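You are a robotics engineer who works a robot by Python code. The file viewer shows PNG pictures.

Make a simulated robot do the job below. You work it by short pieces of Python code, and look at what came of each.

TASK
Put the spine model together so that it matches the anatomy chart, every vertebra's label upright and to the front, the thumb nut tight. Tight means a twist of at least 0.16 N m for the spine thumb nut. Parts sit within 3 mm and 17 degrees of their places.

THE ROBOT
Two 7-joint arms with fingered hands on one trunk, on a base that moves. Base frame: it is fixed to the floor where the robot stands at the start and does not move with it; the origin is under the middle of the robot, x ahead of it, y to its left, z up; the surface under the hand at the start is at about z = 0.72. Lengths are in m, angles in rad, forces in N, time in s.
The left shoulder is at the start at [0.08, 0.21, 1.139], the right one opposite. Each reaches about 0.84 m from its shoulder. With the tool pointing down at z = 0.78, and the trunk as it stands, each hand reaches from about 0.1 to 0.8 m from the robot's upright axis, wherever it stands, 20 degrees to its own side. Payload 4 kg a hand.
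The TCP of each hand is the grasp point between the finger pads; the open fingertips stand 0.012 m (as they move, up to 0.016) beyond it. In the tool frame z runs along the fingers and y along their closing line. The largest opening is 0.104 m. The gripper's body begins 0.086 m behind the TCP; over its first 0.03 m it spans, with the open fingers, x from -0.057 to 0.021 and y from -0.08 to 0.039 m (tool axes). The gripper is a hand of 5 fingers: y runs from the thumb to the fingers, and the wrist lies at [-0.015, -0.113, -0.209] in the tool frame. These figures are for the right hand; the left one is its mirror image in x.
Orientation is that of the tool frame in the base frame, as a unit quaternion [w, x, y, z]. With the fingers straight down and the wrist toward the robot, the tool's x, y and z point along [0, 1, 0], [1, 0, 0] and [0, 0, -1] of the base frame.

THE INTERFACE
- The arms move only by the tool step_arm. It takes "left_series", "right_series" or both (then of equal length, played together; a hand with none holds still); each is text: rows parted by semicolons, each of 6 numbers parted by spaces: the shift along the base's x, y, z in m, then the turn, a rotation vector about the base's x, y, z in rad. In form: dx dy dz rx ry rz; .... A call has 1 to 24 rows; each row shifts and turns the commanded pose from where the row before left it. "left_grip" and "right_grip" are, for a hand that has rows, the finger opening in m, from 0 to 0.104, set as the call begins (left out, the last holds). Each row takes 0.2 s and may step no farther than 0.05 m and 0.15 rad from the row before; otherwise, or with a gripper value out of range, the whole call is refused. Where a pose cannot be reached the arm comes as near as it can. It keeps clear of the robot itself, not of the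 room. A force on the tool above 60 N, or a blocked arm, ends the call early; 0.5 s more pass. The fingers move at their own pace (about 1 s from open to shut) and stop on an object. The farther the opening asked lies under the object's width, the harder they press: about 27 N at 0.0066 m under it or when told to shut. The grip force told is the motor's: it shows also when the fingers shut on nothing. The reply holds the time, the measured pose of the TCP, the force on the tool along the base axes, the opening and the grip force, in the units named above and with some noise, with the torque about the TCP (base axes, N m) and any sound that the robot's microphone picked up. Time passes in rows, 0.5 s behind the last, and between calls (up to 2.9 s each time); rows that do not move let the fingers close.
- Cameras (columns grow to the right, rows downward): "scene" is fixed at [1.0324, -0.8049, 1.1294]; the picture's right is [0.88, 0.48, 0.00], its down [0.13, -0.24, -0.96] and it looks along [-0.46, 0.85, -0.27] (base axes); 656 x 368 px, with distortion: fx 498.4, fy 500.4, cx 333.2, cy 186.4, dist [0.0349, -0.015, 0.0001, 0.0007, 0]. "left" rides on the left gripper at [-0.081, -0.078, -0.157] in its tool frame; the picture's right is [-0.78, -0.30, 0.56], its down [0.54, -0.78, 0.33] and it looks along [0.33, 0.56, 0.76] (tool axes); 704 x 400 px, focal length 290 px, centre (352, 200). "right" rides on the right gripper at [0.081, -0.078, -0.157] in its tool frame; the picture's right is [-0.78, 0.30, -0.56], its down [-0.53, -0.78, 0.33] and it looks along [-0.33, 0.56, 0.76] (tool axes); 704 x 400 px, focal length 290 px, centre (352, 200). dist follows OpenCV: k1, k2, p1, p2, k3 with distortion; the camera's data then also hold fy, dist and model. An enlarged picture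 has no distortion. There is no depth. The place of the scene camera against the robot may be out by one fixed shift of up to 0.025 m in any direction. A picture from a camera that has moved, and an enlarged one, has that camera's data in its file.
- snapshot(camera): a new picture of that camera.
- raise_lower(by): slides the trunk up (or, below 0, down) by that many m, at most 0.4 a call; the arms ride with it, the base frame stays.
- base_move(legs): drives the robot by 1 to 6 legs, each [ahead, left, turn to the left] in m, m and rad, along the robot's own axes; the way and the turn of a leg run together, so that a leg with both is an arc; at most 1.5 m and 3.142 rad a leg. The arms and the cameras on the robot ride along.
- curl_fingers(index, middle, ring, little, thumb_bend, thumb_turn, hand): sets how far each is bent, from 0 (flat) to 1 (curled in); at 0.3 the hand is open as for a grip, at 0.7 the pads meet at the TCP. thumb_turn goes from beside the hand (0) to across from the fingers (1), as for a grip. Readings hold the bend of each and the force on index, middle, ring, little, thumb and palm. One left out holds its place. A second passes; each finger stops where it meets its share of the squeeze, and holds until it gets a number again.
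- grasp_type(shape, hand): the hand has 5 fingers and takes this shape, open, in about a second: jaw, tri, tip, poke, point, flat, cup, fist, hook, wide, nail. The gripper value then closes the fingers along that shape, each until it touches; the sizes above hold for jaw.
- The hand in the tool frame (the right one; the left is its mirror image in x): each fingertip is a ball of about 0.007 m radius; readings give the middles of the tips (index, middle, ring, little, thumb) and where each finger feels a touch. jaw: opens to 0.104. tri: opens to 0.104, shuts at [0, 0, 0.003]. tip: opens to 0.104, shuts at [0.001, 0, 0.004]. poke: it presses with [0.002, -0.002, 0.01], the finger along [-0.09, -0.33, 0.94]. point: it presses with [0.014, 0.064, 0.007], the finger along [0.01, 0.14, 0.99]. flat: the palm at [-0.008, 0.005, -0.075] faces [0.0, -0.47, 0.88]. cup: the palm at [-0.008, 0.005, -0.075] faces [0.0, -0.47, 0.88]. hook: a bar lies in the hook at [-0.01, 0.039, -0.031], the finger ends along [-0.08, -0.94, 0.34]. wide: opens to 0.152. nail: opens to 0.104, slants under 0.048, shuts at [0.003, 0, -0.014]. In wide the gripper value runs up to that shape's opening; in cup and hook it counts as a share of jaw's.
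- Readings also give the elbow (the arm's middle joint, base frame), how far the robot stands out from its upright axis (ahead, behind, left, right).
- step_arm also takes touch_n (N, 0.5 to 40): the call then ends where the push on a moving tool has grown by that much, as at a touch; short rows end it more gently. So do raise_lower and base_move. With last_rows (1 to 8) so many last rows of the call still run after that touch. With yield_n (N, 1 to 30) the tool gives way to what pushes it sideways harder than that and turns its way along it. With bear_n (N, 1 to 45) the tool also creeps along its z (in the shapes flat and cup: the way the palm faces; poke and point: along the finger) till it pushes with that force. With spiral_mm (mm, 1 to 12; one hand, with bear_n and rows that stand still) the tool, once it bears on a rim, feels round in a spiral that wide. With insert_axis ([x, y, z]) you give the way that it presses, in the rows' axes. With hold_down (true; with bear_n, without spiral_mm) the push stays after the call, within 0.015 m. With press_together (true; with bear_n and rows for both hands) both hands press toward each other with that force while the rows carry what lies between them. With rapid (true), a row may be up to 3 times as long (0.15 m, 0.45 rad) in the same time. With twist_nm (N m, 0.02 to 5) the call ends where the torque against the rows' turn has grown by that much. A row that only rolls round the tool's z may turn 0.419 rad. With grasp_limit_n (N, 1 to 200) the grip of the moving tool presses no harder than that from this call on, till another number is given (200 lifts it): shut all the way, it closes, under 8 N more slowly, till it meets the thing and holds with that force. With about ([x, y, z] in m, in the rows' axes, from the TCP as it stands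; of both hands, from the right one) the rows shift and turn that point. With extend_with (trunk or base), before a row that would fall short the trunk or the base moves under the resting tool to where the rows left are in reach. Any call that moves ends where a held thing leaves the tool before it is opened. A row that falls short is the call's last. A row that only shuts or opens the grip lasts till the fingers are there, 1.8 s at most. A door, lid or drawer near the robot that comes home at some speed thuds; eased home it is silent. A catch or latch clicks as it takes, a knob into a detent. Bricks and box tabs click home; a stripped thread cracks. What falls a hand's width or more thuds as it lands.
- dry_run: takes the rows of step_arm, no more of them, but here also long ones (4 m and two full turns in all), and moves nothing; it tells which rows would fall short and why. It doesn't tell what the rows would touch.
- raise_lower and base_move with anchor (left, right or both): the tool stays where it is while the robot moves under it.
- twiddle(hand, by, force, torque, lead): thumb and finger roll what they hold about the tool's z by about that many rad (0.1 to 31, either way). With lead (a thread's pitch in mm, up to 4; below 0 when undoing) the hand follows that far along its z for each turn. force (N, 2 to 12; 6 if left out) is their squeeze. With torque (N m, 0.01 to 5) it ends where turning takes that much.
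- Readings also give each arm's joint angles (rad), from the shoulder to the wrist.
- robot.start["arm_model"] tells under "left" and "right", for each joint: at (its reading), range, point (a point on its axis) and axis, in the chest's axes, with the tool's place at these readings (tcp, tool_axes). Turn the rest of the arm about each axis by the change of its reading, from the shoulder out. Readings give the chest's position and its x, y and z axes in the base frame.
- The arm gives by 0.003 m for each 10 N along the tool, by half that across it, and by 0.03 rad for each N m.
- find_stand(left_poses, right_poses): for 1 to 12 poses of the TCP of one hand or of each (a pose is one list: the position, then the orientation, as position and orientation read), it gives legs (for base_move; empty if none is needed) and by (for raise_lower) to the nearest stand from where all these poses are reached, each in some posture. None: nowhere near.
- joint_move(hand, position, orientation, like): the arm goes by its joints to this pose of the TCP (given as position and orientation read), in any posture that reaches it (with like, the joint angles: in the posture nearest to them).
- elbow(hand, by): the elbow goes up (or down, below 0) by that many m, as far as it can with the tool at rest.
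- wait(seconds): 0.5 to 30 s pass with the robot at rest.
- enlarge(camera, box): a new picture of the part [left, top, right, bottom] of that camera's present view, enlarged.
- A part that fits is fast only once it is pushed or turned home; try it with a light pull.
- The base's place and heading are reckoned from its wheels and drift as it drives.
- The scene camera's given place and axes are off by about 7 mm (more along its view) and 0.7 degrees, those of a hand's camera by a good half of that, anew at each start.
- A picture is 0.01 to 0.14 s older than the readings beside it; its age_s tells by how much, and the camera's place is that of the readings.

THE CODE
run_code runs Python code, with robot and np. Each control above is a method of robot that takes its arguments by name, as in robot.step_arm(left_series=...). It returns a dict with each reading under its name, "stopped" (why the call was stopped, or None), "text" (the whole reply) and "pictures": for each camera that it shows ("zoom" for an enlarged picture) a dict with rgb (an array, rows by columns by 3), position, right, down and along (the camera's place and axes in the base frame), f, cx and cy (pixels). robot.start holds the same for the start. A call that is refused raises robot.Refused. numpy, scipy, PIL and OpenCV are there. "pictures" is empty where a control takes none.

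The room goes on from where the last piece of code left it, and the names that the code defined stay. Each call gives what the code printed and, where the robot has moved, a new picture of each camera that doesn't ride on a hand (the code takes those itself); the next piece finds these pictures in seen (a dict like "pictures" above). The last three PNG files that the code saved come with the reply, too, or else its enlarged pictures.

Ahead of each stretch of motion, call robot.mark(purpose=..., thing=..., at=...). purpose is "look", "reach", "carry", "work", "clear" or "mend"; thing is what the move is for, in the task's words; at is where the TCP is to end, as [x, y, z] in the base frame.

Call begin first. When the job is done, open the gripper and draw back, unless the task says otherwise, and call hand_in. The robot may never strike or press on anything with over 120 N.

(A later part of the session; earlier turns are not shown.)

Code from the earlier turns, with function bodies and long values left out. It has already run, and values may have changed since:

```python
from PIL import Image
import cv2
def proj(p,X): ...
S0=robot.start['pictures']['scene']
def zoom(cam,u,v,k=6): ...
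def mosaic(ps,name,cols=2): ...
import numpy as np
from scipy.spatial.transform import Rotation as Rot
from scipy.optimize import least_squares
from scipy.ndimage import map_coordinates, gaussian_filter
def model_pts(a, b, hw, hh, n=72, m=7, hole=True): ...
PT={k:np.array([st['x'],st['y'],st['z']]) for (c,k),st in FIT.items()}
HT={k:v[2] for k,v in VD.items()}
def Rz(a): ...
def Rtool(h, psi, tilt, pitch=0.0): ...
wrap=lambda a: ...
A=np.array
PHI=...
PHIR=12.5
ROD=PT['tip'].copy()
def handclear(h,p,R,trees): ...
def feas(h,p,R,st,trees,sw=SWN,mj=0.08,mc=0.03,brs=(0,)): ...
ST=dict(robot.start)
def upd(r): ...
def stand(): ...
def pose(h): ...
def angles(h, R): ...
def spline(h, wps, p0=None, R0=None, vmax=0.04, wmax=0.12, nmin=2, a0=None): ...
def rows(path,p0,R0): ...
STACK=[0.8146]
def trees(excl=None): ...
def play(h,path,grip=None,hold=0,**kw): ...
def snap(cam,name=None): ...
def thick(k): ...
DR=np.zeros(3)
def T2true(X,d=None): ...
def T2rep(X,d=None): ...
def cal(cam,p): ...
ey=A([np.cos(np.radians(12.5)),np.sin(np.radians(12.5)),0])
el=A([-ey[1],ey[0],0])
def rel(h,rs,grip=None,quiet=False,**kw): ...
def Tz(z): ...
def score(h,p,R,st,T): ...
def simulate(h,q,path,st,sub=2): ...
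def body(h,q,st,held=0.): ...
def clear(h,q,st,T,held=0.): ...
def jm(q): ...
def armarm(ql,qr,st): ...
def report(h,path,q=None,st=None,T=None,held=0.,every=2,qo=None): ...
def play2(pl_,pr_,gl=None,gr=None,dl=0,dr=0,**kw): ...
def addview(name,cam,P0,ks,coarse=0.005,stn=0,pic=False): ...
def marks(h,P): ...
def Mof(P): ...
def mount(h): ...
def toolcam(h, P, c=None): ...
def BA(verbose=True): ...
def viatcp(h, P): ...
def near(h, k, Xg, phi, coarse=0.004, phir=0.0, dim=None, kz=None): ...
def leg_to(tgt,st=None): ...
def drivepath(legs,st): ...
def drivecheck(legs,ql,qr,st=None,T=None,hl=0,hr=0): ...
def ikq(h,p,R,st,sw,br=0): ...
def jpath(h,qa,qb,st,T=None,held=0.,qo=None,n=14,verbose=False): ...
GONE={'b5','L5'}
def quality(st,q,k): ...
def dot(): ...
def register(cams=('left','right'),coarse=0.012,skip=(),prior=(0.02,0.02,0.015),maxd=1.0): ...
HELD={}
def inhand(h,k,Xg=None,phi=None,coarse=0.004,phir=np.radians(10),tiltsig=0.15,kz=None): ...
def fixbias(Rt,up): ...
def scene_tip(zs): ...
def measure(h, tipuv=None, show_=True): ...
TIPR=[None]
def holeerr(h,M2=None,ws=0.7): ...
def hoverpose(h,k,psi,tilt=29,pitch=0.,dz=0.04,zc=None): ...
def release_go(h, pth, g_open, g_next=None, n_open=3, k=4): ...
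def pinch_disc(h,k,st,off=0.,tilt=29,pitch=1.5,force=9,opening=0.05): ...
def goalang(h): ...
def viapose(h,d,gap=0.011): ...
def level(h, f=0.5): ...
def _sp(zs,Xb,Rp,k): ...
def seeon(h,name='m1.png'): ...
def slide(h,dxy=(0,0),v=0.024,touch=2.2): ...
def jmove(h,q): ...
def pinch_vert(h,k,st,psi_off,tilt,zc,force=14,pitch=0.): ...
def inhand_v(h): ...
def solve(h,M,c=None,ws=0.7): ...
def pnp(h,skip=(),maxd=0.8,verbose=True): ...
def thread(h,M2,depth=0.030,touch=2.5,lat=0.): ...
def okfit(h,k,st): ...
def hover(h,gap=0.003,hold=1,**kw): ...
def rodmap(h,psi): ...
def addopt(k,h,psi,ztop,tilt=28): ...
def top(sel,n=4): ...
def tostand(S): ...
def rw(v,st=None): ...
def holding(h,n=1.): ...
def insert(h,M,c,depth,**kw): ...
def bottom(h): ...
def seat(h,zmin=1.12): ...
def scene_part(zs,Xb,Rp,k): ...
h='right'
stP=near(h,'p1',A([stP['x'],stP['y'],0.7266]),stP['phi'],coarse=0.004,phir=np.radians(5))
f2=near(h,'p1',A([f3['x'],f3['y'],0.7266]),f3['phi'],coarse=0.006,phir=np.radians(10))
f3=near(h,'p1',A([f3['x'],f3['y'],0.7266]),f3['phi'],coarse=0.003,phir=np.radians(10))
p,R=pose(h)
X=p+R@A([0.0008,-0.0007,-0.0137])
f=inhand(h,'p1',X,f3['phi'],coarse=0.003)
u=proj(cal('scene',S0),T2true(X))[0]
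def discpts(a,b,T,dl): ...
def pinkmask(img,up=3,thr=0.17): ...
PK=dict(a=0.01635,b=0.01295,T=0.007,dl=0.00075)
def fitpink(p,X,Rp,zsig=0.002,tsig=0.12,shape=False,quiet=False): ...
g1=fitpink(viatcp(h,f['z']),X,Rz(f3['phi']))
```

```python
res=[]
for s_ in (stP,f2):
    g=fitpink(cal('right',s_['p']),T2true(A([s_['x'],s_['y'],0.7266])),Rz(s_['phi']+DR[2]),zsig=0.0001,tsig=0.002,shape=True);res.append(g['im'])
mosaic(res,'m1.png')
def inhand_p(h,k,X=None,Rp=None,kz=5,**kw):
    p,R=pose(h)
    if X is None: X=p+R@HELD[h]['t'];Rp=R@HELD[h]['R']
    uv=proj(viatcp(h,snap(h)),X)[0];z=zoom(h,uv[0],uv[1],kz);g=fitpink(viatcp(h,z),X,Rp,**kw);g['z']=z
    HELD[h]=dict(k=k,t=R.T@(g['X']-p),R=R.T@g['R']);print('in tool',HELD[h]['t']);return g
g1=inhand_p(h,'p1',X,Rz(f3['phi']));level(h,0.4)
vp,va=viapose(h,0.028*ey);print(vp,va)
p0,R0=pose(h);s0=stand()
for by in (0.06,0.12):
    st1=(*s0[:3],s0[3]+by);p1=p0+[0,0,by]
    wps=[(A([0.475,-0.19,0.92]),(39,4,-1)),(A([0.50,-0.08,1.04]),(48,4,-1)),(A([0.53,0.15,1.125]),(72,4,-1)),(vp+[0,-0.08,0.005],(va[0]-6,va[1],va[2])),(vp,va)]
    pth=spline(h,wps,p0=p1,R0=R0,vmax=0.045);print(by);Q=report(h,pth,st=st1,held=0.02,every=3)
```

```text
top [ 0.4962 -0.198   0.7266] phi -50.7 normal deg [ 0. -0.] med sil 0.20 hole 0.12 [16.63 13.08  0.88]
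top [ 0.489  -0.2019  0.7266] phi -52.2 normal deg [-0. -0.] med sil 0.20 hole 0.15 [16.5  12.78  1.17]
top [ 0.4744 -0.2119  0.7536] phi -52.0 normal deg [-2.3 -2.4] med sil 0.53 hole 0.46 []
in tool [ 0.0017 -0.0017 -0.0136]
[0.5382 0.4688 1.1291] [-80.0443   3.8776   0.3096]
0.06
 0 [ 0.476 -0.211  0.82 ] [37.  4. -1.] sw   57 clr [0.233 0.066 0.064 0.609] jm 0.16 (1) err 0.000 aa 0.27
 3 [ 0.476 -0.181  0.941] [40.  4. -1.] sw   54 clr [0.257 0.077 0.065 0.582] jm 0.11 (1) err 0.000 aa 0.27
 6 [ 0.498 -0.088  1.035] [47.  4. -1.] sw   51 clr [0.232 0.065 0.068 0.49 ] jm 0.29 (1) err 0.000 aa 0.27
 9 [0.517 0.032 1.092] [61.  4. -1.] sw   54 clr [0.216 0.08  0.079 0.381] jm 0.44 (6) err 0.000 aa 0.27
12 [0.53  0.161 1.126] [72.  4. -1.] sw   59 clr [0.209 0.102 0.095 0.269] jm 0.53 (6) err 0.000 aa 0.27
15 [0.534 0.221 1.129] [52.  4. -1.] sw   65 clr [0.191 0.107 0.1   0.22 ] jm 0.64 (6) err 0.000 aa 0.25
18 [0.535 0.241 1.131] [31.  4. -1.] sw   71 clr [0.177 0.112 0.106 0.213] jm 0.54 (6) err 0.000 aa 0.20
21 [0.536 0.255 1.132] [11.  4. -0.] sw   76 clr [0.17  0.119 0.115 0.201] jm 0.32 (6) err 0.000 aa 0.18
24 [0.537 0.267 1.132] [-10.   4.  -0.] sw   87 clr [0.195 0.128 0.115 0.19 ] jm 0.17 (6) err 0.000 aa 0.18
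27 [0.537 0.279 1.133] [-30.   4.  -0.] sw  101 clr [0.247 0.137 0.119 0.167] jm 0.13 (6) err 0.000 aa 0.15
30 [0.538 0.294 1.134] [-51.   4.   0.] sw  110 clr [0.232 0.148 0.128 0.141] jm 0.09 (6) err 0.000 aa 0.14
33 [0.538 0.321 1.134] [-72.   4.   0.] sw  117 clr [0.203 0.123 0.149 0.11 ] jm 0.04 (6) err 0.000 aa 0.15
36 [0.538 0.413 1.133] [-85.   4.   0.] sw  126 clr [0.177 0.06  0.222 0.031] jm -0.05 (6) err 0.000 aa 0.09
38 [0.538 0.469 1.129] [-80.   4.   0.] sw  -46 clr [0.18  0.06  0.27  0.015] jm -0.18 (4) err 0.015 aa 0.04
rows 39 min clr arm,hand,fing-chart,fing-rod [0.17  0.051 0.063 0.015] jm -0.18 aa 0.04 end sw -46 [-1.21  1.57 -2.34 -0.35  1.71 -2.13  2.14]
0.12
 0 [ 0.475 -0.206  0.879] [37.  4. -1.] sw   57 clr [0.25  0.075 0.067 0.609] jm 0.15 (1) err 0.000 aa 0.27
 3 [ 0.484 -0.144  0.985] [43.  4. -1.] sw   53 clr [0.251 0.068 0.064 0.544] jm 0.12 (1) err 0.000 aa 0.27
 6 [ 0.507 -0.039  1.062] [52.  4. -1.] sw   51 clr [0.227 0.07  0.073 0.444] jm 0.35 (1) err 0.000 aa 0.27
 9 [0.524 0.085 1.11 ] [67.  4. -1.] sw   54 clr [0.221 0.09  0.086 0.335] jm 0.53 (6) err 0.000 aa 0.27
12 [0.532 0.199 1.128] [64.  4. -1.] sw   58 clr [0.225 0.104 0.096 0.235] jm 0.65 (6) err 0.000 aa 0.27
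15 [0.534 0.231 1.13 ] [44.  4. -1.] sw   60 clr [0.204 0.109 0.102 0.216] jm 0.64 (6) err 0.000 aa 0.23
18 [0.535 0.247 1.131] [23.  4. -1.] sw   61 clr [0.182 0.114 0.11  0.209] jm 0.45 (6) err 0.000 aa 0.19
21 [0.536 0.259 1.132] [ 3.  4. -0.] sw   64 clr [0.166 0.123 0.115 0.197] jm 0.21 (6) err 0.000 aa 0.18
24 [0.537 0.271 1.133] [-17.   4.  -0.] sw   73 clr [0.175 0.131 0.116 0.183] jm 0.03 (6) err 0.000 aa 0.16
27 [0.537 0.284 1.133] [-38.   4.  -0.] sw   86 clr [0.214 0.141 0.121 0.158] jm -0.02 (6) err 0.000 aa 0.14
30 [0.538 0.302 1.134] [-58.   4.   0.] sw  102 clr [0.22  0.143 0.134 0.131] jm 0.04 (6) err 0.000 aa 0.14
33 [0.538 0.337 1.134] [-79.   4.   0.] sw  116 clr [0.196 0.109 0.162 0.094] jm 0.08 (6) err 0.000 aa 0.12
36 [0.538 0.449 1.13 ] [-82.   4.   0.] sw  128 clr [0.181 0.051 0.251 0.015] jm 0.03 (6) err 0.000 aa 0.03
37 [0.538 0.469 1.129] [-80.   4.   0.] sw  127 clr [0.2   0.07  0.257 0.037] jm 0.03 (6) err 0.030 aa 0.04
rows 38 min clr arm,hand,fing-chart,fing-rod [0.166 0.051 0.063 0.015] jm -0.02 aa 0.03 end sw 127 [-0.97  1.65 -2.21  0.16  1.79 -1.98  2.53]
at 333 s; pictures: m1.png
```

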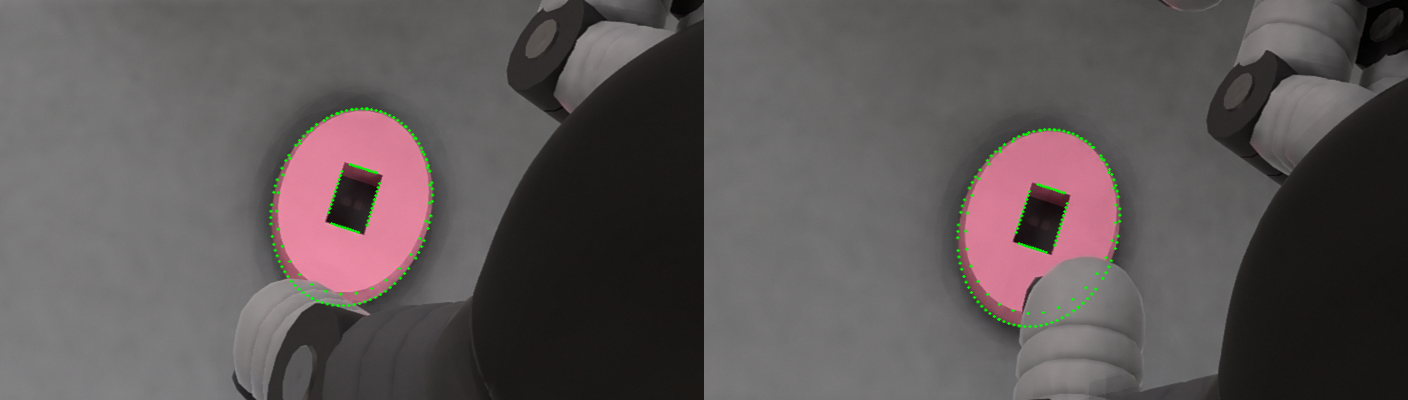

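```python
PK.update(a=0.0165,b=0.01293,dl=0.001)
PREF={'right':60,'left':-30}
def goalang(h):
    H=HELD[h];goal=np.radians(PHIR)-DR[2];best=None
    for g in ((goal,) if H['k'] in HT else (goal,goal+np.pi)):
        Rg=Rz(g)@H['R'].T;a=angles(h,Rg);d=abs(np.degrees(wrap(np.radians(a[0]-PREF[h]))))
        if best is None or d<best[2]: best=(Rg,a,d)
    return best[:2]
g1=inhand_p(h,'p1',X,Rz(f3['phi']));level(h,0.4)
vp,va=viapose(h,0.028*ey);print(vp,va)
for by in (0.06,0.12):
    st1=(*s0[:3],s0[3]+by);p1=p0+[0,0,by]
    wps=[(A([0.475,-0.19,0.92]),(39,4,-1)),(A([0.50,-0.08,1.04]),(48,4,-1)),(A([0.53,0.15,1.125]),(72,4,-1)),(vp+[0,-0.08,0.005],(va[0]-6,va[1],va[2])),(vp,va)]
    pth=spline(h,wps,p0=p1,R0=R0,vmax=0.045);print(by);Q=report(h,pth,st=st1,held=0.02,every=3)
```

```text
top [ 0.4753 -0.212   0.7523] phi -53.5 normal deg [-2.7 -1.2] med sil 0.35 hole 0.43 []
in tool [ 0.001  -0.0011 -0.0124]
[0.5386 0.4716 1.1304] [101.4012   4.3397   0.1283]
0.06
 0 [ 0.476 -0.211  0.82 ] [37.  4. -1.] sw   57 clr [0.233 0.066 0.064 0.609] jm 0.16 (1) err 0.000 aa 0.27
 3 [ 0.476 -0.182  0.939] [40.  4. -1.] sw   54 clr [0.257 0.077 0.065 0.583] jm 0.11 (1) err 0.000 aa 0.27
 6 [ 0.498 -0.092  1.032] [47.  4. -1.] sw   51 clr [0.233 0.064 0.067 0.494] jm 0.29 (1) err 0.000 aa 0.27
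 9 [0.517 0.024 1.093] [59.  4. -1.] sw   53 clr [0.22  0.081 0.08  0.389] jm 0.44 (6) err 0.000 aa 0.27
12 [0.53  0.152 1.125] [72.  4. -1.] sw   59 clr [0.21  0.101 0.094 0.278] jm 0.51 (6) err 0.000 aa 0.27
15 [0.536 0.284 1.133] [86.  4. -0.] sw   63 clr [0.154 0.143 0.134 0.147] jm 0.59 (6) err 0.000 aa 0.25
18 [0.539 0.417 1.135] [97.  4.  0.] sw   66 clr [0.148 0.058 0.222 0.029] jm 0.63 (6) err 0.000 aa 0.12
20 [0.539 0.472 1.13 ] [101.   4.   0.] sw   66 clr [0.159 0.053 0.268 0.011] jm 0.65 (6) err 0.000 aa 0.06
rows 21 min clr arm,hand,fing-chart,fing-rod [0.145 0.05  0.063 0.011] jm 0.11 aa 0.06 end sw 66 [-0.25  1.48 -1.16  0.98  1.67 -1.36 -0.59]
0.12
 0 [ 0.475 -0.206  0.879] [37.  4. -1.] sw   57 clr [0.25  0.075 0.067 0.609] jm 0.15 (1) err 0.000 aa 0.27
 3 [ 0.484 -0.146  0.983] [43.  4. -1.] sw   53 clr [0.251 0.068 0.063 0.547] jm 0.12 (1) err 0.000 aa 0.27
 6 [ 0.506 -0.045  1.06 ] [51.  4. -1.] sw   51 clr [0.229 0.07  0.073 0.451] jm 0.33 (1) err 0.000 aa 0.27
 9 [0.523 0.073 1.11 ] [64.  4. -1.] sw   53 clr [0.225 0.09  0.086 0.346] jm 0.52 (6) err 0.000 aa 0.27
12 [0.533 0.201 1.129] [77.  4. -1.] sw   58 clr [0.212 0.108 0.1   0.229] jm 0.60 (6) err 0.000 aa 0.27
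15 [0.538 0.331 1.135] [90.  4. -0.] sw   62 clr [0.168 0.116 0.16  0.103] jm 0.67 (6) err 0.000 aa 0.21
18 [0.539 0.452 1.132] [100.   4.   0.] sw   64 clr [0.175 0.05  0.251 0.016] jm 0.71 (6) err 0.000 aa 0.09
19 [0.539 0.472 1.13 ] [101.   4.   0.] sw   64 clr [0.18  0.053 0.268 0.011] jm 0.71 (6) err 0.000 aa 0.08
rows 20 min clr arm,hand,fing-chart,fing-rod [0.166 0.05  0.063 0.011] jm 0.10 aa 0.08 end sw 64 [-0.24  1.35 -1.17  1.    1.59 -1.29 -0.63]
at 333 s; pictures: 736_zoom.png
```

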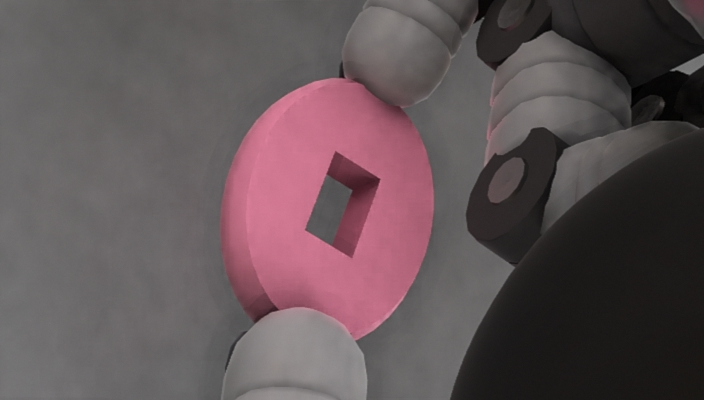

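```python
r=upd(robot.raise_lower(by=0.11));print(r['stopped'],ST[h+'_finger forces'])
if holding(h):
    pth=spline(h,wps,vmax=0.045)
    r=play(h,pth,hold=1);print(ST[h+'_finger forces'],ST.get(h+'_touch'))
    g1=inhand_p(h,'p1');level(h,0.5);M=measure(h)
```

```text
None [4.5, 0.0, 0.0, 0.0, 4.2, 0.1]
right t 340.4 p [0.5375 0.4708 1.131 ] ang [101.1   3.8  -0. ] F [-0.1, -0.4, 0.6] w 0.0284 gf 5.2 sw 68 q [-0.229, 1.398, -1.223, 1.014, 1.653, -1.264, -0.609] zc 1.3337 stop None
[6.1, 0.0, 0.0, 0.0, 5.7, 0.1] [[0.0009, 0.0163, -0.0126], None, None, None, [0.002, -0.0174, -0.0122]]
top [0.5387 0.471  1.1421] phi 8.3 normal deg [-0.9  0.8] med sil 0.29 hole 0.98 []
in tool [-0.0005 -0.     -0.0112]
scene: bottom over tip 13.3 mm, right of tip 27.52 mm, slope 1.00 deg, tip moved -0.3 px | by hand: 10.3, 27.83
tip predicted at [171. 129.] in the crop
at 340 s; pictures: scene, m1.png
```

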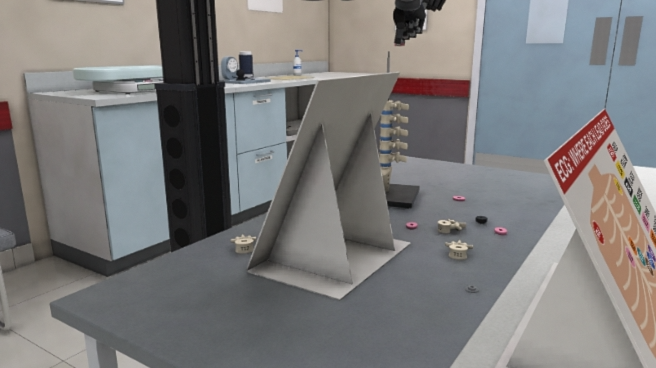

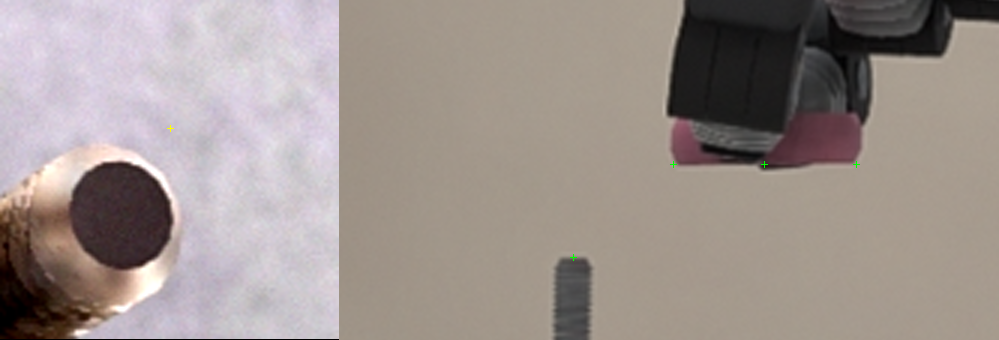

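```python
g1=inhand_p(h,'p1');level(h,0.5)
mosaic([cv2.resize(x[60:360,190:490],None,fx=2,fy=2,interpolation=cv2.INTER_CUBIC) for x in (np.asarray(g1['z']['rgb']),g1['im'])],'m1.png')
```

```text
top [0.5388 0.4711 1.142 ] phi 8.5 normal deg [-1.1  0.6] med sil 0.33 hole 0.79 []
in tool [-0.0006  0.     -0.011 ]
at 340 s; pictures: m1.png
```

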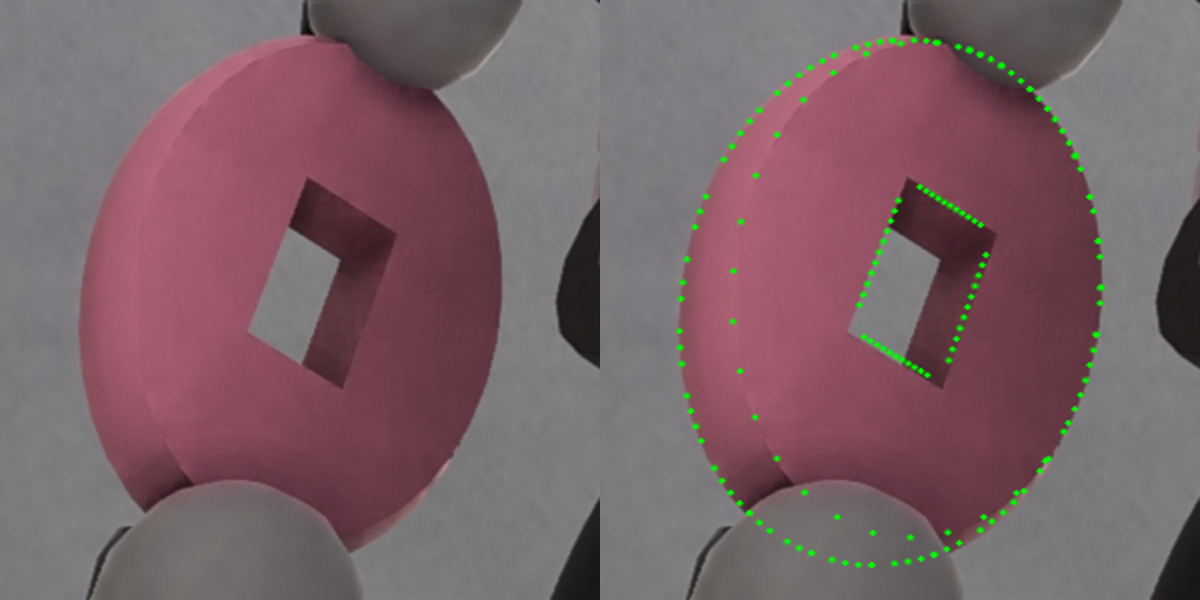

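```python
M=measure(h,show_=False);r=insert(h,M,(122,215),0.026)
```

```text
scene: bottom over tip 13.3 mm, right of tip 27.56 mm, slope 1.50 deg, tip moved -0.3 px | by hand: 10.1, 27.91
tip predicted at [171. 129.] in the crop
tip [0.5121 0.4628 1.1217] vs expected [ 0.9 -2.3 -3.1] scene disagrees by 0.08 mm
turn deg [ 1.  -1.2  2.6]
right t 342.0 p [0.5118 0.4635 1.1212] ang [104.    2.6  -0.7] F [0.1, 0.1, 0.0] w 0.0288 gf 5.5 sw 68 q [-0.175, 1.361, -1.253, 1.157, 1.639, -1.234, -0.586] zc 1.3334 stop None
err mm [0.6 0.8 0.5] [4.9, 0.0, 0.1, 0.0, 4.5, 0.1]
scene: bottom over tip 3.6 mm, right of tip -0.63 mm, slope -1.25 deg, tip moved -0.3 px | by hand: 0.4, 0.98
tip predicted at [170. 129.] in the crop
correct mm [0.47 0.18]
right t 344.4 p [0.5127 0.4635 1.1017] ang [104.    2.6  -0.7] F [0.2, 0.3, 0.2] w 0.0289 gf 4.3 sw 68 q [-0.173, 1.318, -1.264, 1.152, 1.613, -1.21, -0.609] zc 1.3334 stop stopped in row 9 (right hand): the force on the tool changed by as much as was asked; the commanded pose now lies on the row's line, as far along as the tool got
hole - tip mm [  0.43  -0.18 -16.02] [7.0, 0.1, 0.1, 0.0, 4.7, 0.0]
at 344 s; pictures: scene, m1.png
```

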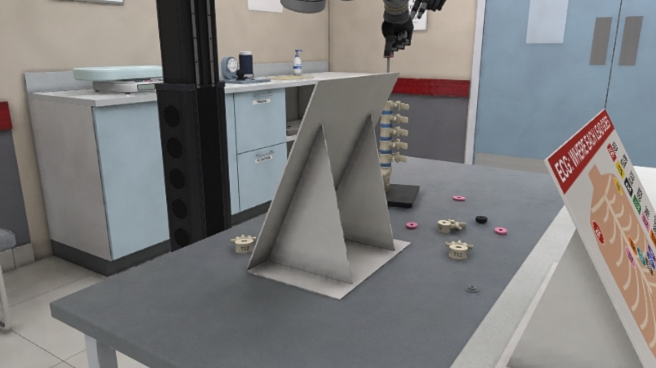

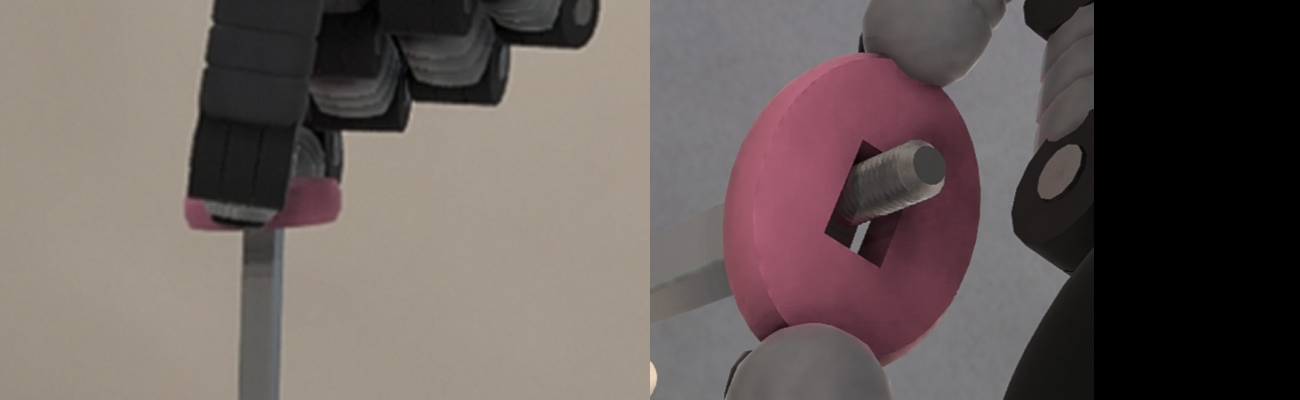

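```python
p,R=pose(h);g1=inhand_p(h,'p1',kz=6,tsig=0.3,zsig=0.001);q=viatcp(h,g1['z'])
Image.fromarray(np.hstack([cv2.resize(x[20:380,170:530],None,fx=2,fy=2,interpolation=cv2.INTER_CUBIC) for x in (np.clip((np.asarray(g1['z']['rgb'])/255.)**0.6*300,0,255).astype(np.uint8),g1['im'])])).save('m1.png')
Xb=g1['X']-g1['R'][:,2]*0.007;print(Xb)
for d in (-0.001,0,0.001):
    print(d,(proj(q,Xb+[0,0,0.0165]+d*el)[0]-[170,20])*2,(proj(q,Xb+[0,0,0.0165]+d*ey)[0]-[170,20])*2)
```

```text
top [0.5136 0.4629 1.1133] phi 11.4 normal deg [-1.7 -3.7] med sil 0.36 hole 0.72 []
in tool [-0.0002 -0.0006 -0.0116]
[0.5138 0.4634 1.1063]
-0.001 [466.6051 337.7342] [456.6422 310.6667]
0 [472.1745 320.4921] [472.1745 320.4921]
0.001 [477.7073 303.3631] [487.6561 330.2855]
at 344 s; pictures: m1.png
```

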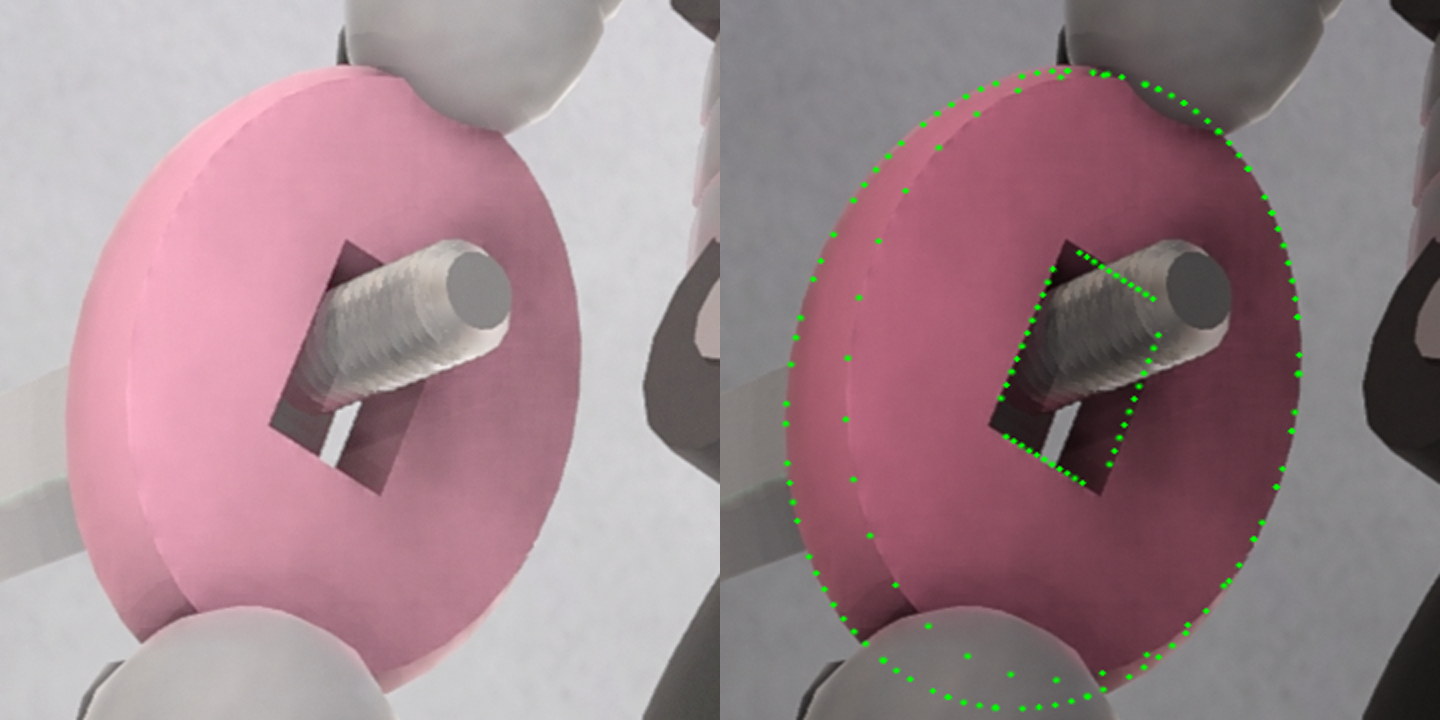

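```python
d=0.0016*el
r=rel(h,[[d[0]*.5,d[1]*.5,0.0008],[d[0]*.5,d[1]*.5,0]]+[[0,0,-0.002]]*2+[[0,0,-0.003]]*3,touch_n=2.5);print(ST[h+'_finger forces'],holeerr(h)*1e3);seeon(h)
```

```text
right t 346.1 p [0.5118 0.4652 1.0897] ang [104.    2.6  -0.7] F [0.6, -0.6, -0.4] w 0.0289 gf 4.7 sw 67 q [-0.178, 1.295, -1.269, 1.143, 1.599, -1.192, -0.62] zc 1.3334 stop None
[6.9, 0.0, 0.0, 0.0, 4.6, 0.0] [ -0.4282   1.2379 -27.4325]
at 346 s; pictures: scene, m1.png
```

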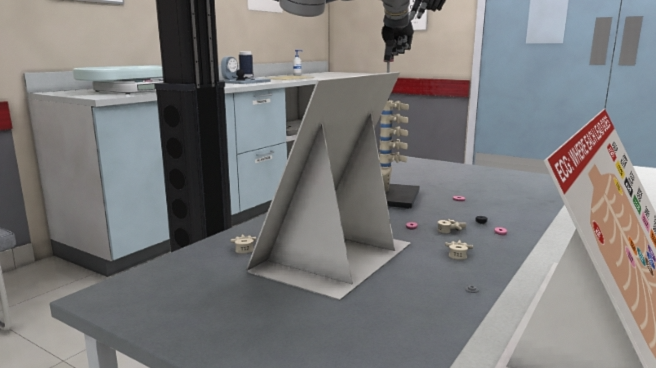

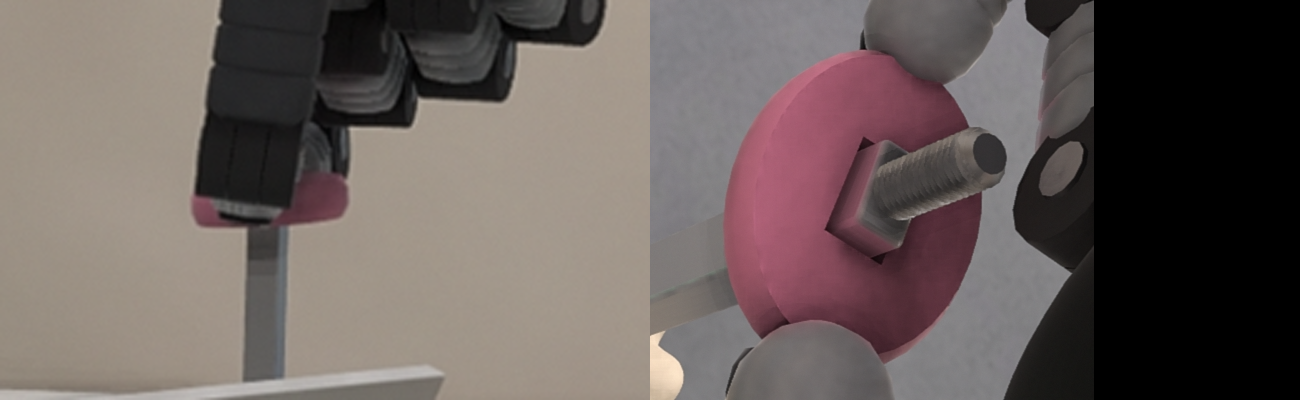

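```python
def lean(h,t1,drop=0.02,n=5,touch=4.):
    p0,R0=pose(h);a0=angles(h,R0);H=HELD[h];c=H['t']+H['R']@[0,0,-thick(H['k'])/2];C0=p0+R0@c;w=np.ones(n);w[[0,-1]]=0.6;s=np.cumsum(w)/w.sum();path=[]
    for a in s:
        R=Rtool(h,a0[0],a0[1]+(t1-a0[1])*a,a0[2]);path.append((C0-[0,0,drop*a]-R@c,R))
    r=rel(h,rows(path,p0,R0),touch_n=touch);print(ST[h+'_finger forces'],ST.get(h+'_touch'));return r
robot.mark(purpose='carry',thing='pink disc',at=[float(x) for x in T2rep(A([ROD[0],ROD[1],STACK[0]-0.004]))])
r=lean(h,25);seeon(h);print(holeerr(h)*1e3)
```

```text
right t 347.5 p [0.5101 0.4626 1.0702] ang [103.7  25.2  -0.7] F [-1.0, 0.4, 2.1] w 0.0289 gf 4.7 sw 62 q [-0.36, 1.279, -1.15, 0.658, 1.827, -1.45, -0.782] zc 1.3334 stop None
[6.3, 0.0, 0.1, 0.0, 5.7, 0.0] [[0.0023, 0.0161, -0.0119], None, None, None, [0.0023, -0.0178, -0.0084]]
[ -0.4985  -0.9638 -47.682 ]
at 347 s; pictures: scene, m1.png
```

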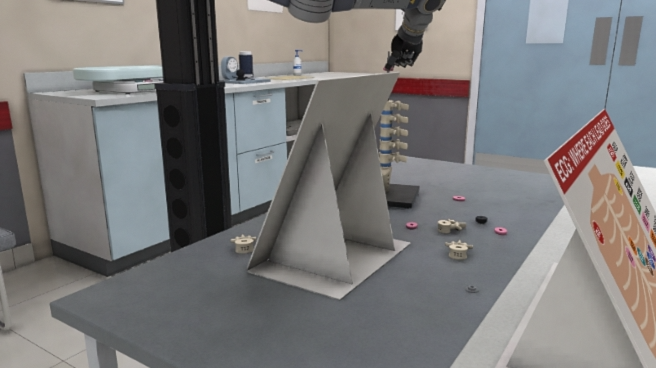

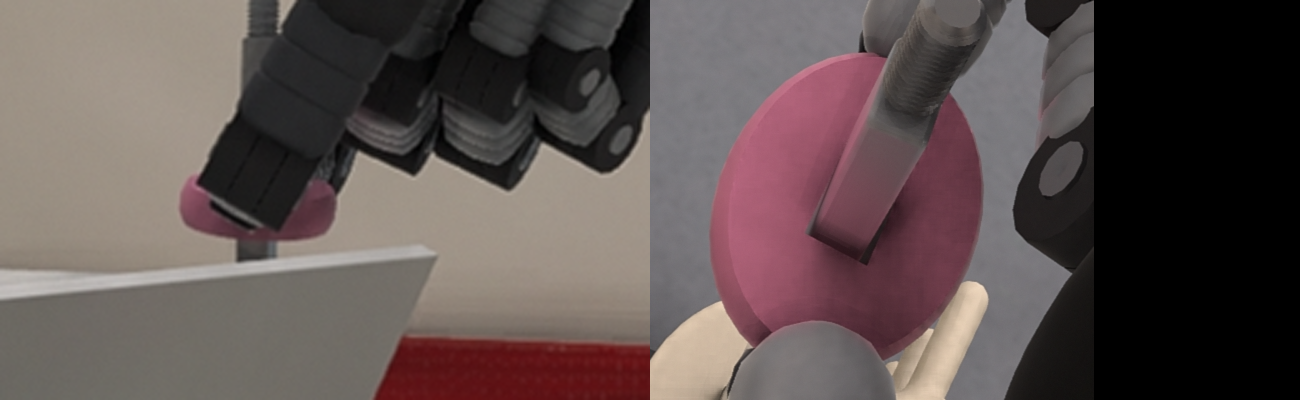

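```python
p,R=pose(h);X=p+R@HELD[h]['t'];g1=inhand_p(h,'p1',X,Rz(np.radians(PHIR)-DR[2]),kz=6,tsig=0.3,zsig=0.001);print(bottom(h)-STACK[0],holeerr(h)*1e3)
s0=stand();g=bottom(h)-STACK[0]-0.009;c=clear(h,ST[h+'_joint angles'],(*s0[:3],s0[3]-g-0.01),trees());print(c)
r=upd(robot.raise_lower(by=-float(g),touch_n=5));print(r['stopped'],ST[h+'_ft_force'],ST[h+'_finger forces'],ST.get(h+'_touch'),bottom(h)-STACK[0]);seeon(h)
```

```text
top [0.5142 0.462  1.0806] phi 8.8 normal deg [10.2 -6.1] med sil 0.48 hole 0.75 []
in tool [ 0.001  -0.0015 -0.0111]
0.08463588605432859 [ -0.4116  -1.1491 -47.9296]
[ 0.0974  0.0074  0.2453 -0.0064]
the force on the tool changed by as much as was asked; the commanded pose is now the measured one [-1.1, 1.6, 0.0] [6.8, 0.0, 0.0, 0.0, 3.6, 0.0] [[0.0016, 0.0168, -0.0099], None, None, None, [0.0018, -0.0175, -0.008]] 0.05483620977482806
at 350 s; pictures: scene, m1.png
```

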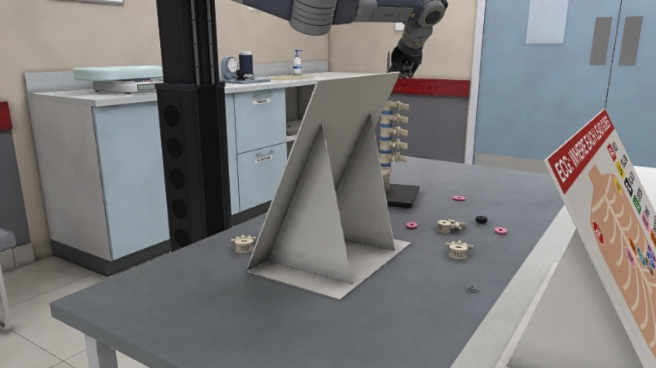

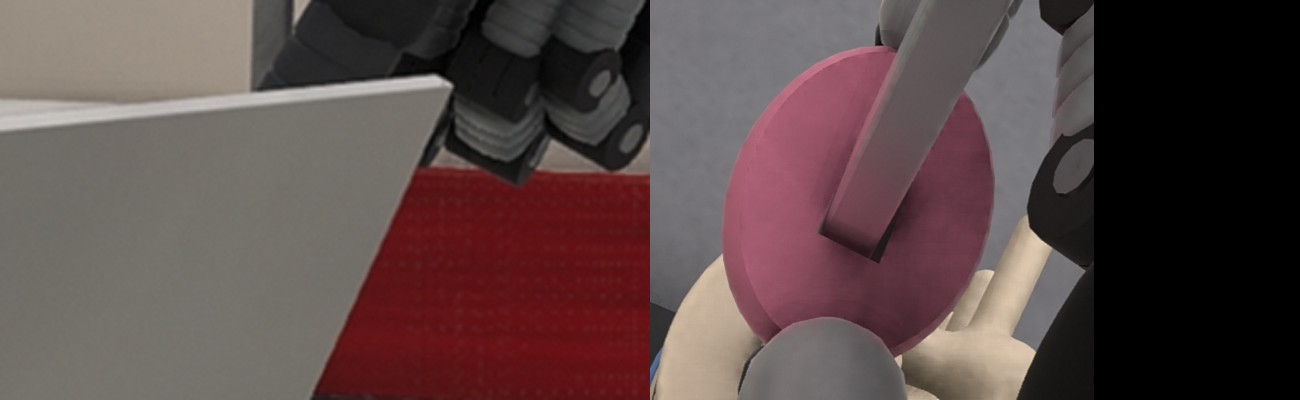

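```python
u=proj(cal('scene',S0),ROD)[0];zs=zoom('scene',u[0],u[1],6);a=snap(h);v=proj(viatcp(h,a),TIPR[0])[0];zh=zoom(h,v[0],v[1],2)
p,R=pose(h);print('tip in tool',R.T@(TIPR[0]-p),v,ST['right_wrist_torque'])
mosaic([np.asarray(zs['rgb']),np.asarray(zh['rgb'])],'m1.png')
g1=inhand_p(h,'p1',kz=6,tsig=0.3,zsig=0.001);print(holeerr(h)*1e3)
```

```text
tip in tool [ 0.0311  0.0004 -0.0752] [391.0468 189.2865] [-0.08, -0.04, 0.06]
top [0.5132 0.4628 1.0505] phi 11.2 normal deg [10.8 -8.7] med sil 0.41 hole 0.48 []
in tool [ 0.0012 -0.0014 -0.0106]
[ -1.409   -0.023  -78.0064]
at 350 s; pictures: m1.png
```

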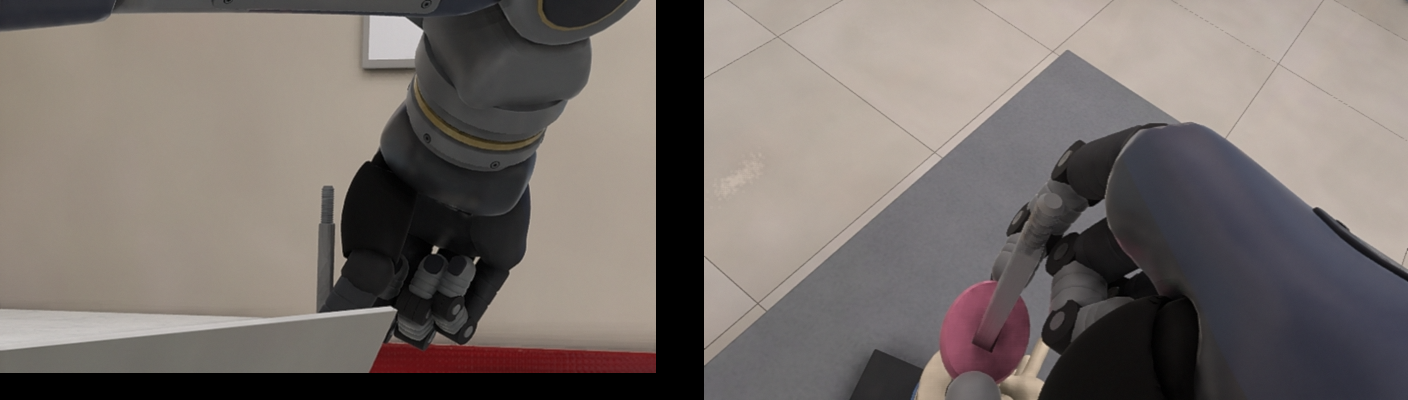

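```python
p0,R0=pose(h);a0=angles(h,R0);H=HELD[h];c=H['t']+H['R']@[0,0,-0.0035];C0=p0+R0@c;g=bottom(h)-STACK[0];path=[]
for a,dz in ((.4,0),(.8,0.001),(1,0.004),(1,0.009)):
    R=Rtool(h,a0[0],a0[1]-1.0*a,a0[2]+8*a);path.append((C0+0.0004*el*a+0.0003*ey*a-[0,0,dz]-R@c,R))
rs=rows(path,p0,R0)+[np.r_[0,0,-(g-0.009-0.006)/8,0,0,0]]*8+[np.r_[0,0,-0.002,0,0,0]]*6
r=rel(h,rs,touch_n=3.5);print(ST[h+'_finger forces'],ST.get(h+'_touch'),bottom(h)-STACK[0])
p,R=pose(h);v=proj(viatcp(h,snap(h)),p)[0];u=proj(cal('scene',S0),[ROD[0],ROD[1],STACK[0]])[0]
mosaic([np.asarray(zoom('scene',u[0],u[1],6)['rgb'])[:,180:500],np.asarray(zoom(h,v[0],v[1],3.5)['rgb'])[:,130:574]],'m1.png')
```

```text
right t 354.0 p [0.5116 0.4639 0.9913] ang [104.1  23.8   7.1] F [-0.2, -2.3, 1.2] w 0.0281 gf 4.7 sw 65 q [-0.459, 1.265, -1.206, 0.52, 1.756, -1.428, -0.808] zc 1.3046 stop stopped in row 16 (right hand): the force on the tool changed by as much as was asked; the commanded pose now lies on the row's line, as far along as the tool got
[5.0, 0.1, 0.0, 0.1, 6.4, 0.0] [[0.0007, 0.0157, -0.0111], None, None, None, [0.0032, -0.0195, -0.0077]] 0.005508716977629002
at 354 s; pictures: scene, m1.png
```

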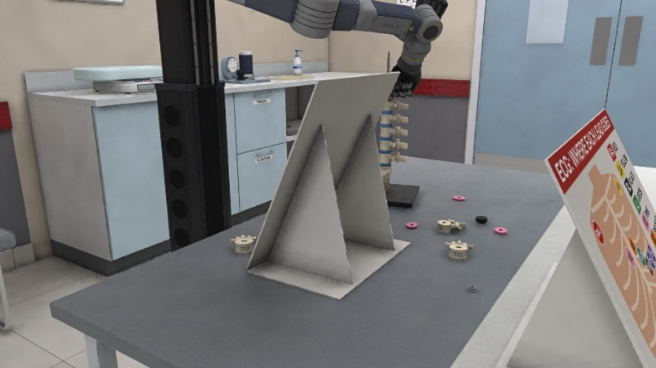

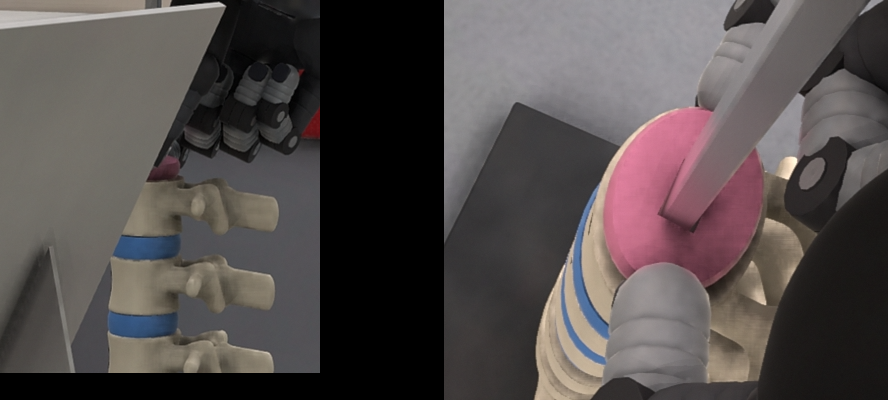

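```python
print(PT,PHI)
s0=stand();T=Tz(1.03)
def opts(h,k,st,psis,tilt,zt,trunks=(1.05,1.1,1.15,1.2,1.25),T=T):
    out=[]
    for ps in psis:
        R=Rtool(h,ps-np.degrees(DR[2]),tilt);p=T2rep(A([*PT[k][:2],zt]));hc=handclear(h,p,R,T);b=[]
        for z in trunks:
            f=feas(h,p,R,(*st[:3],z),T,mj=0.15,mc=0.03)
            if f: b.append('%.2f:%d..%d'%(z,f[0],f[-1]))
        if b: print('  ',h,k,'psi %d'%ps,'hc %.3f'%hc,' '.join(b))
for k in ('p2','p4','p3'):
    for hh in ('left','right'):
        opts(hh,k,s0,[wrap(np.radians(PHI[k]+d))*180/np.pi for d in (-135,-90,-45,0,45,90,135,180)],4,0.714)
```

```text
{'b1': array([ 0.3788, -0.194 ,  0.7297]), 'b2': array([ 0.4066, -0.2819,  0.7297]), 'b3': array([ 0.4824, -0.3241,  0.7297]), 'p1': array([ 0.4937, -0.1987,  0.7267]), 'T12': array([ 0.3984, -0.0288,  0.742 ]), 'L4': array([0.7752, 0.0247, 0.7457]), 'T11': array([0.8059, 0.1569, 0.7409]), 'T10': array([0.7374, 0.2901, 0.7406]), 'L3': array([0.7743, 0.4938, 0.7453]), 'p2': array([0.6622, 0.278 , 0.7267]), 'p3': array([0.8563, 0.3429, 0.7266]), 'p4': array([0.7035, 0.5528, 0.7266]), 'b4': array([0.6786, 0.4751, 0.7296]), 'b5': array([0.5907, 0.3024, 0.7297]), 'L5': array([ 0.6131, -0.2502,  0.745 ]), 'L2': array([ 0.7567, -0.1055,  0.7442]), 'L1': array([0.4798, 0.2655, 0.7436]), 'T9': array([0.3906, 0.2449, 0.7391]), 'sac': array([0.5086, 0.4744, 0.8149]), 'tip': array([0.5086, 0.4744, 1.1248]), 'chTR': array([ 0.6358, -0.1223,  1.0881]), 'chTL': array([0.6542, 0.1796, 1.0881]), 'chBR': array([ 0.468 , -0.1112,  0.7253]), 'chBL': array([0.4854, 0.1887, 0.7255]), 'collar': array([0.866 , 0.0249, 0.7257]), 'nut': array([0.8017, 0.3889, 0.7338]), 'h1': array([0.4707, 0.4776, 1.1446])} {'L5': 11.2, 'L4': 98.6, 'L3': 9.5, 'L2': 5.7, 'L1': 79.5, 'T12': 132, 'T11':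 101.6, 'T10': 44.3, 'T9': 162.9, 'b1': 59.1, 'b2': 56.1, 'b3': -8, 'b4': 2, 'b5': 16.6, 'p1': -51.8, 'p2': 5.2, 'p3': 23.5, 'p4': 88.5}
   left p2 psi -39 hc 0.038 1.10:-30..-30 1.15:-30..-30
   left p2 psi 5 hc -0.011 1.10:-30..-30 1.15:-30..30 1.20:-30..30 1.25:-30..40
   right p2 psi -84 hc 0.049 1.05:-30..120 1.10:-30..120 1.15:-30..120
   right p2 psi -39 hc 0.067 1.10:-30..120 1.15:-30..120 1.20:-30..120 1.25:-30..120
   left p4 psi -46 hc 0.044 1.05:40..120 1.10:10..120 1.15:10..120 1.20:20..110 1.25:20..110
   left p4 psi -1 hc 0.026 1.05:70..120 1.10:70..120 1.15:80..120 1.20:90..120 1.25:100..120
   left p4 psi -91 hc 0.129 1.05:30..120
   left p3 psi 23 hc 0.143 1.05:-30..-20 1.10:-30..-20
at 354 s; pictures: none, as the robot has not moved
```

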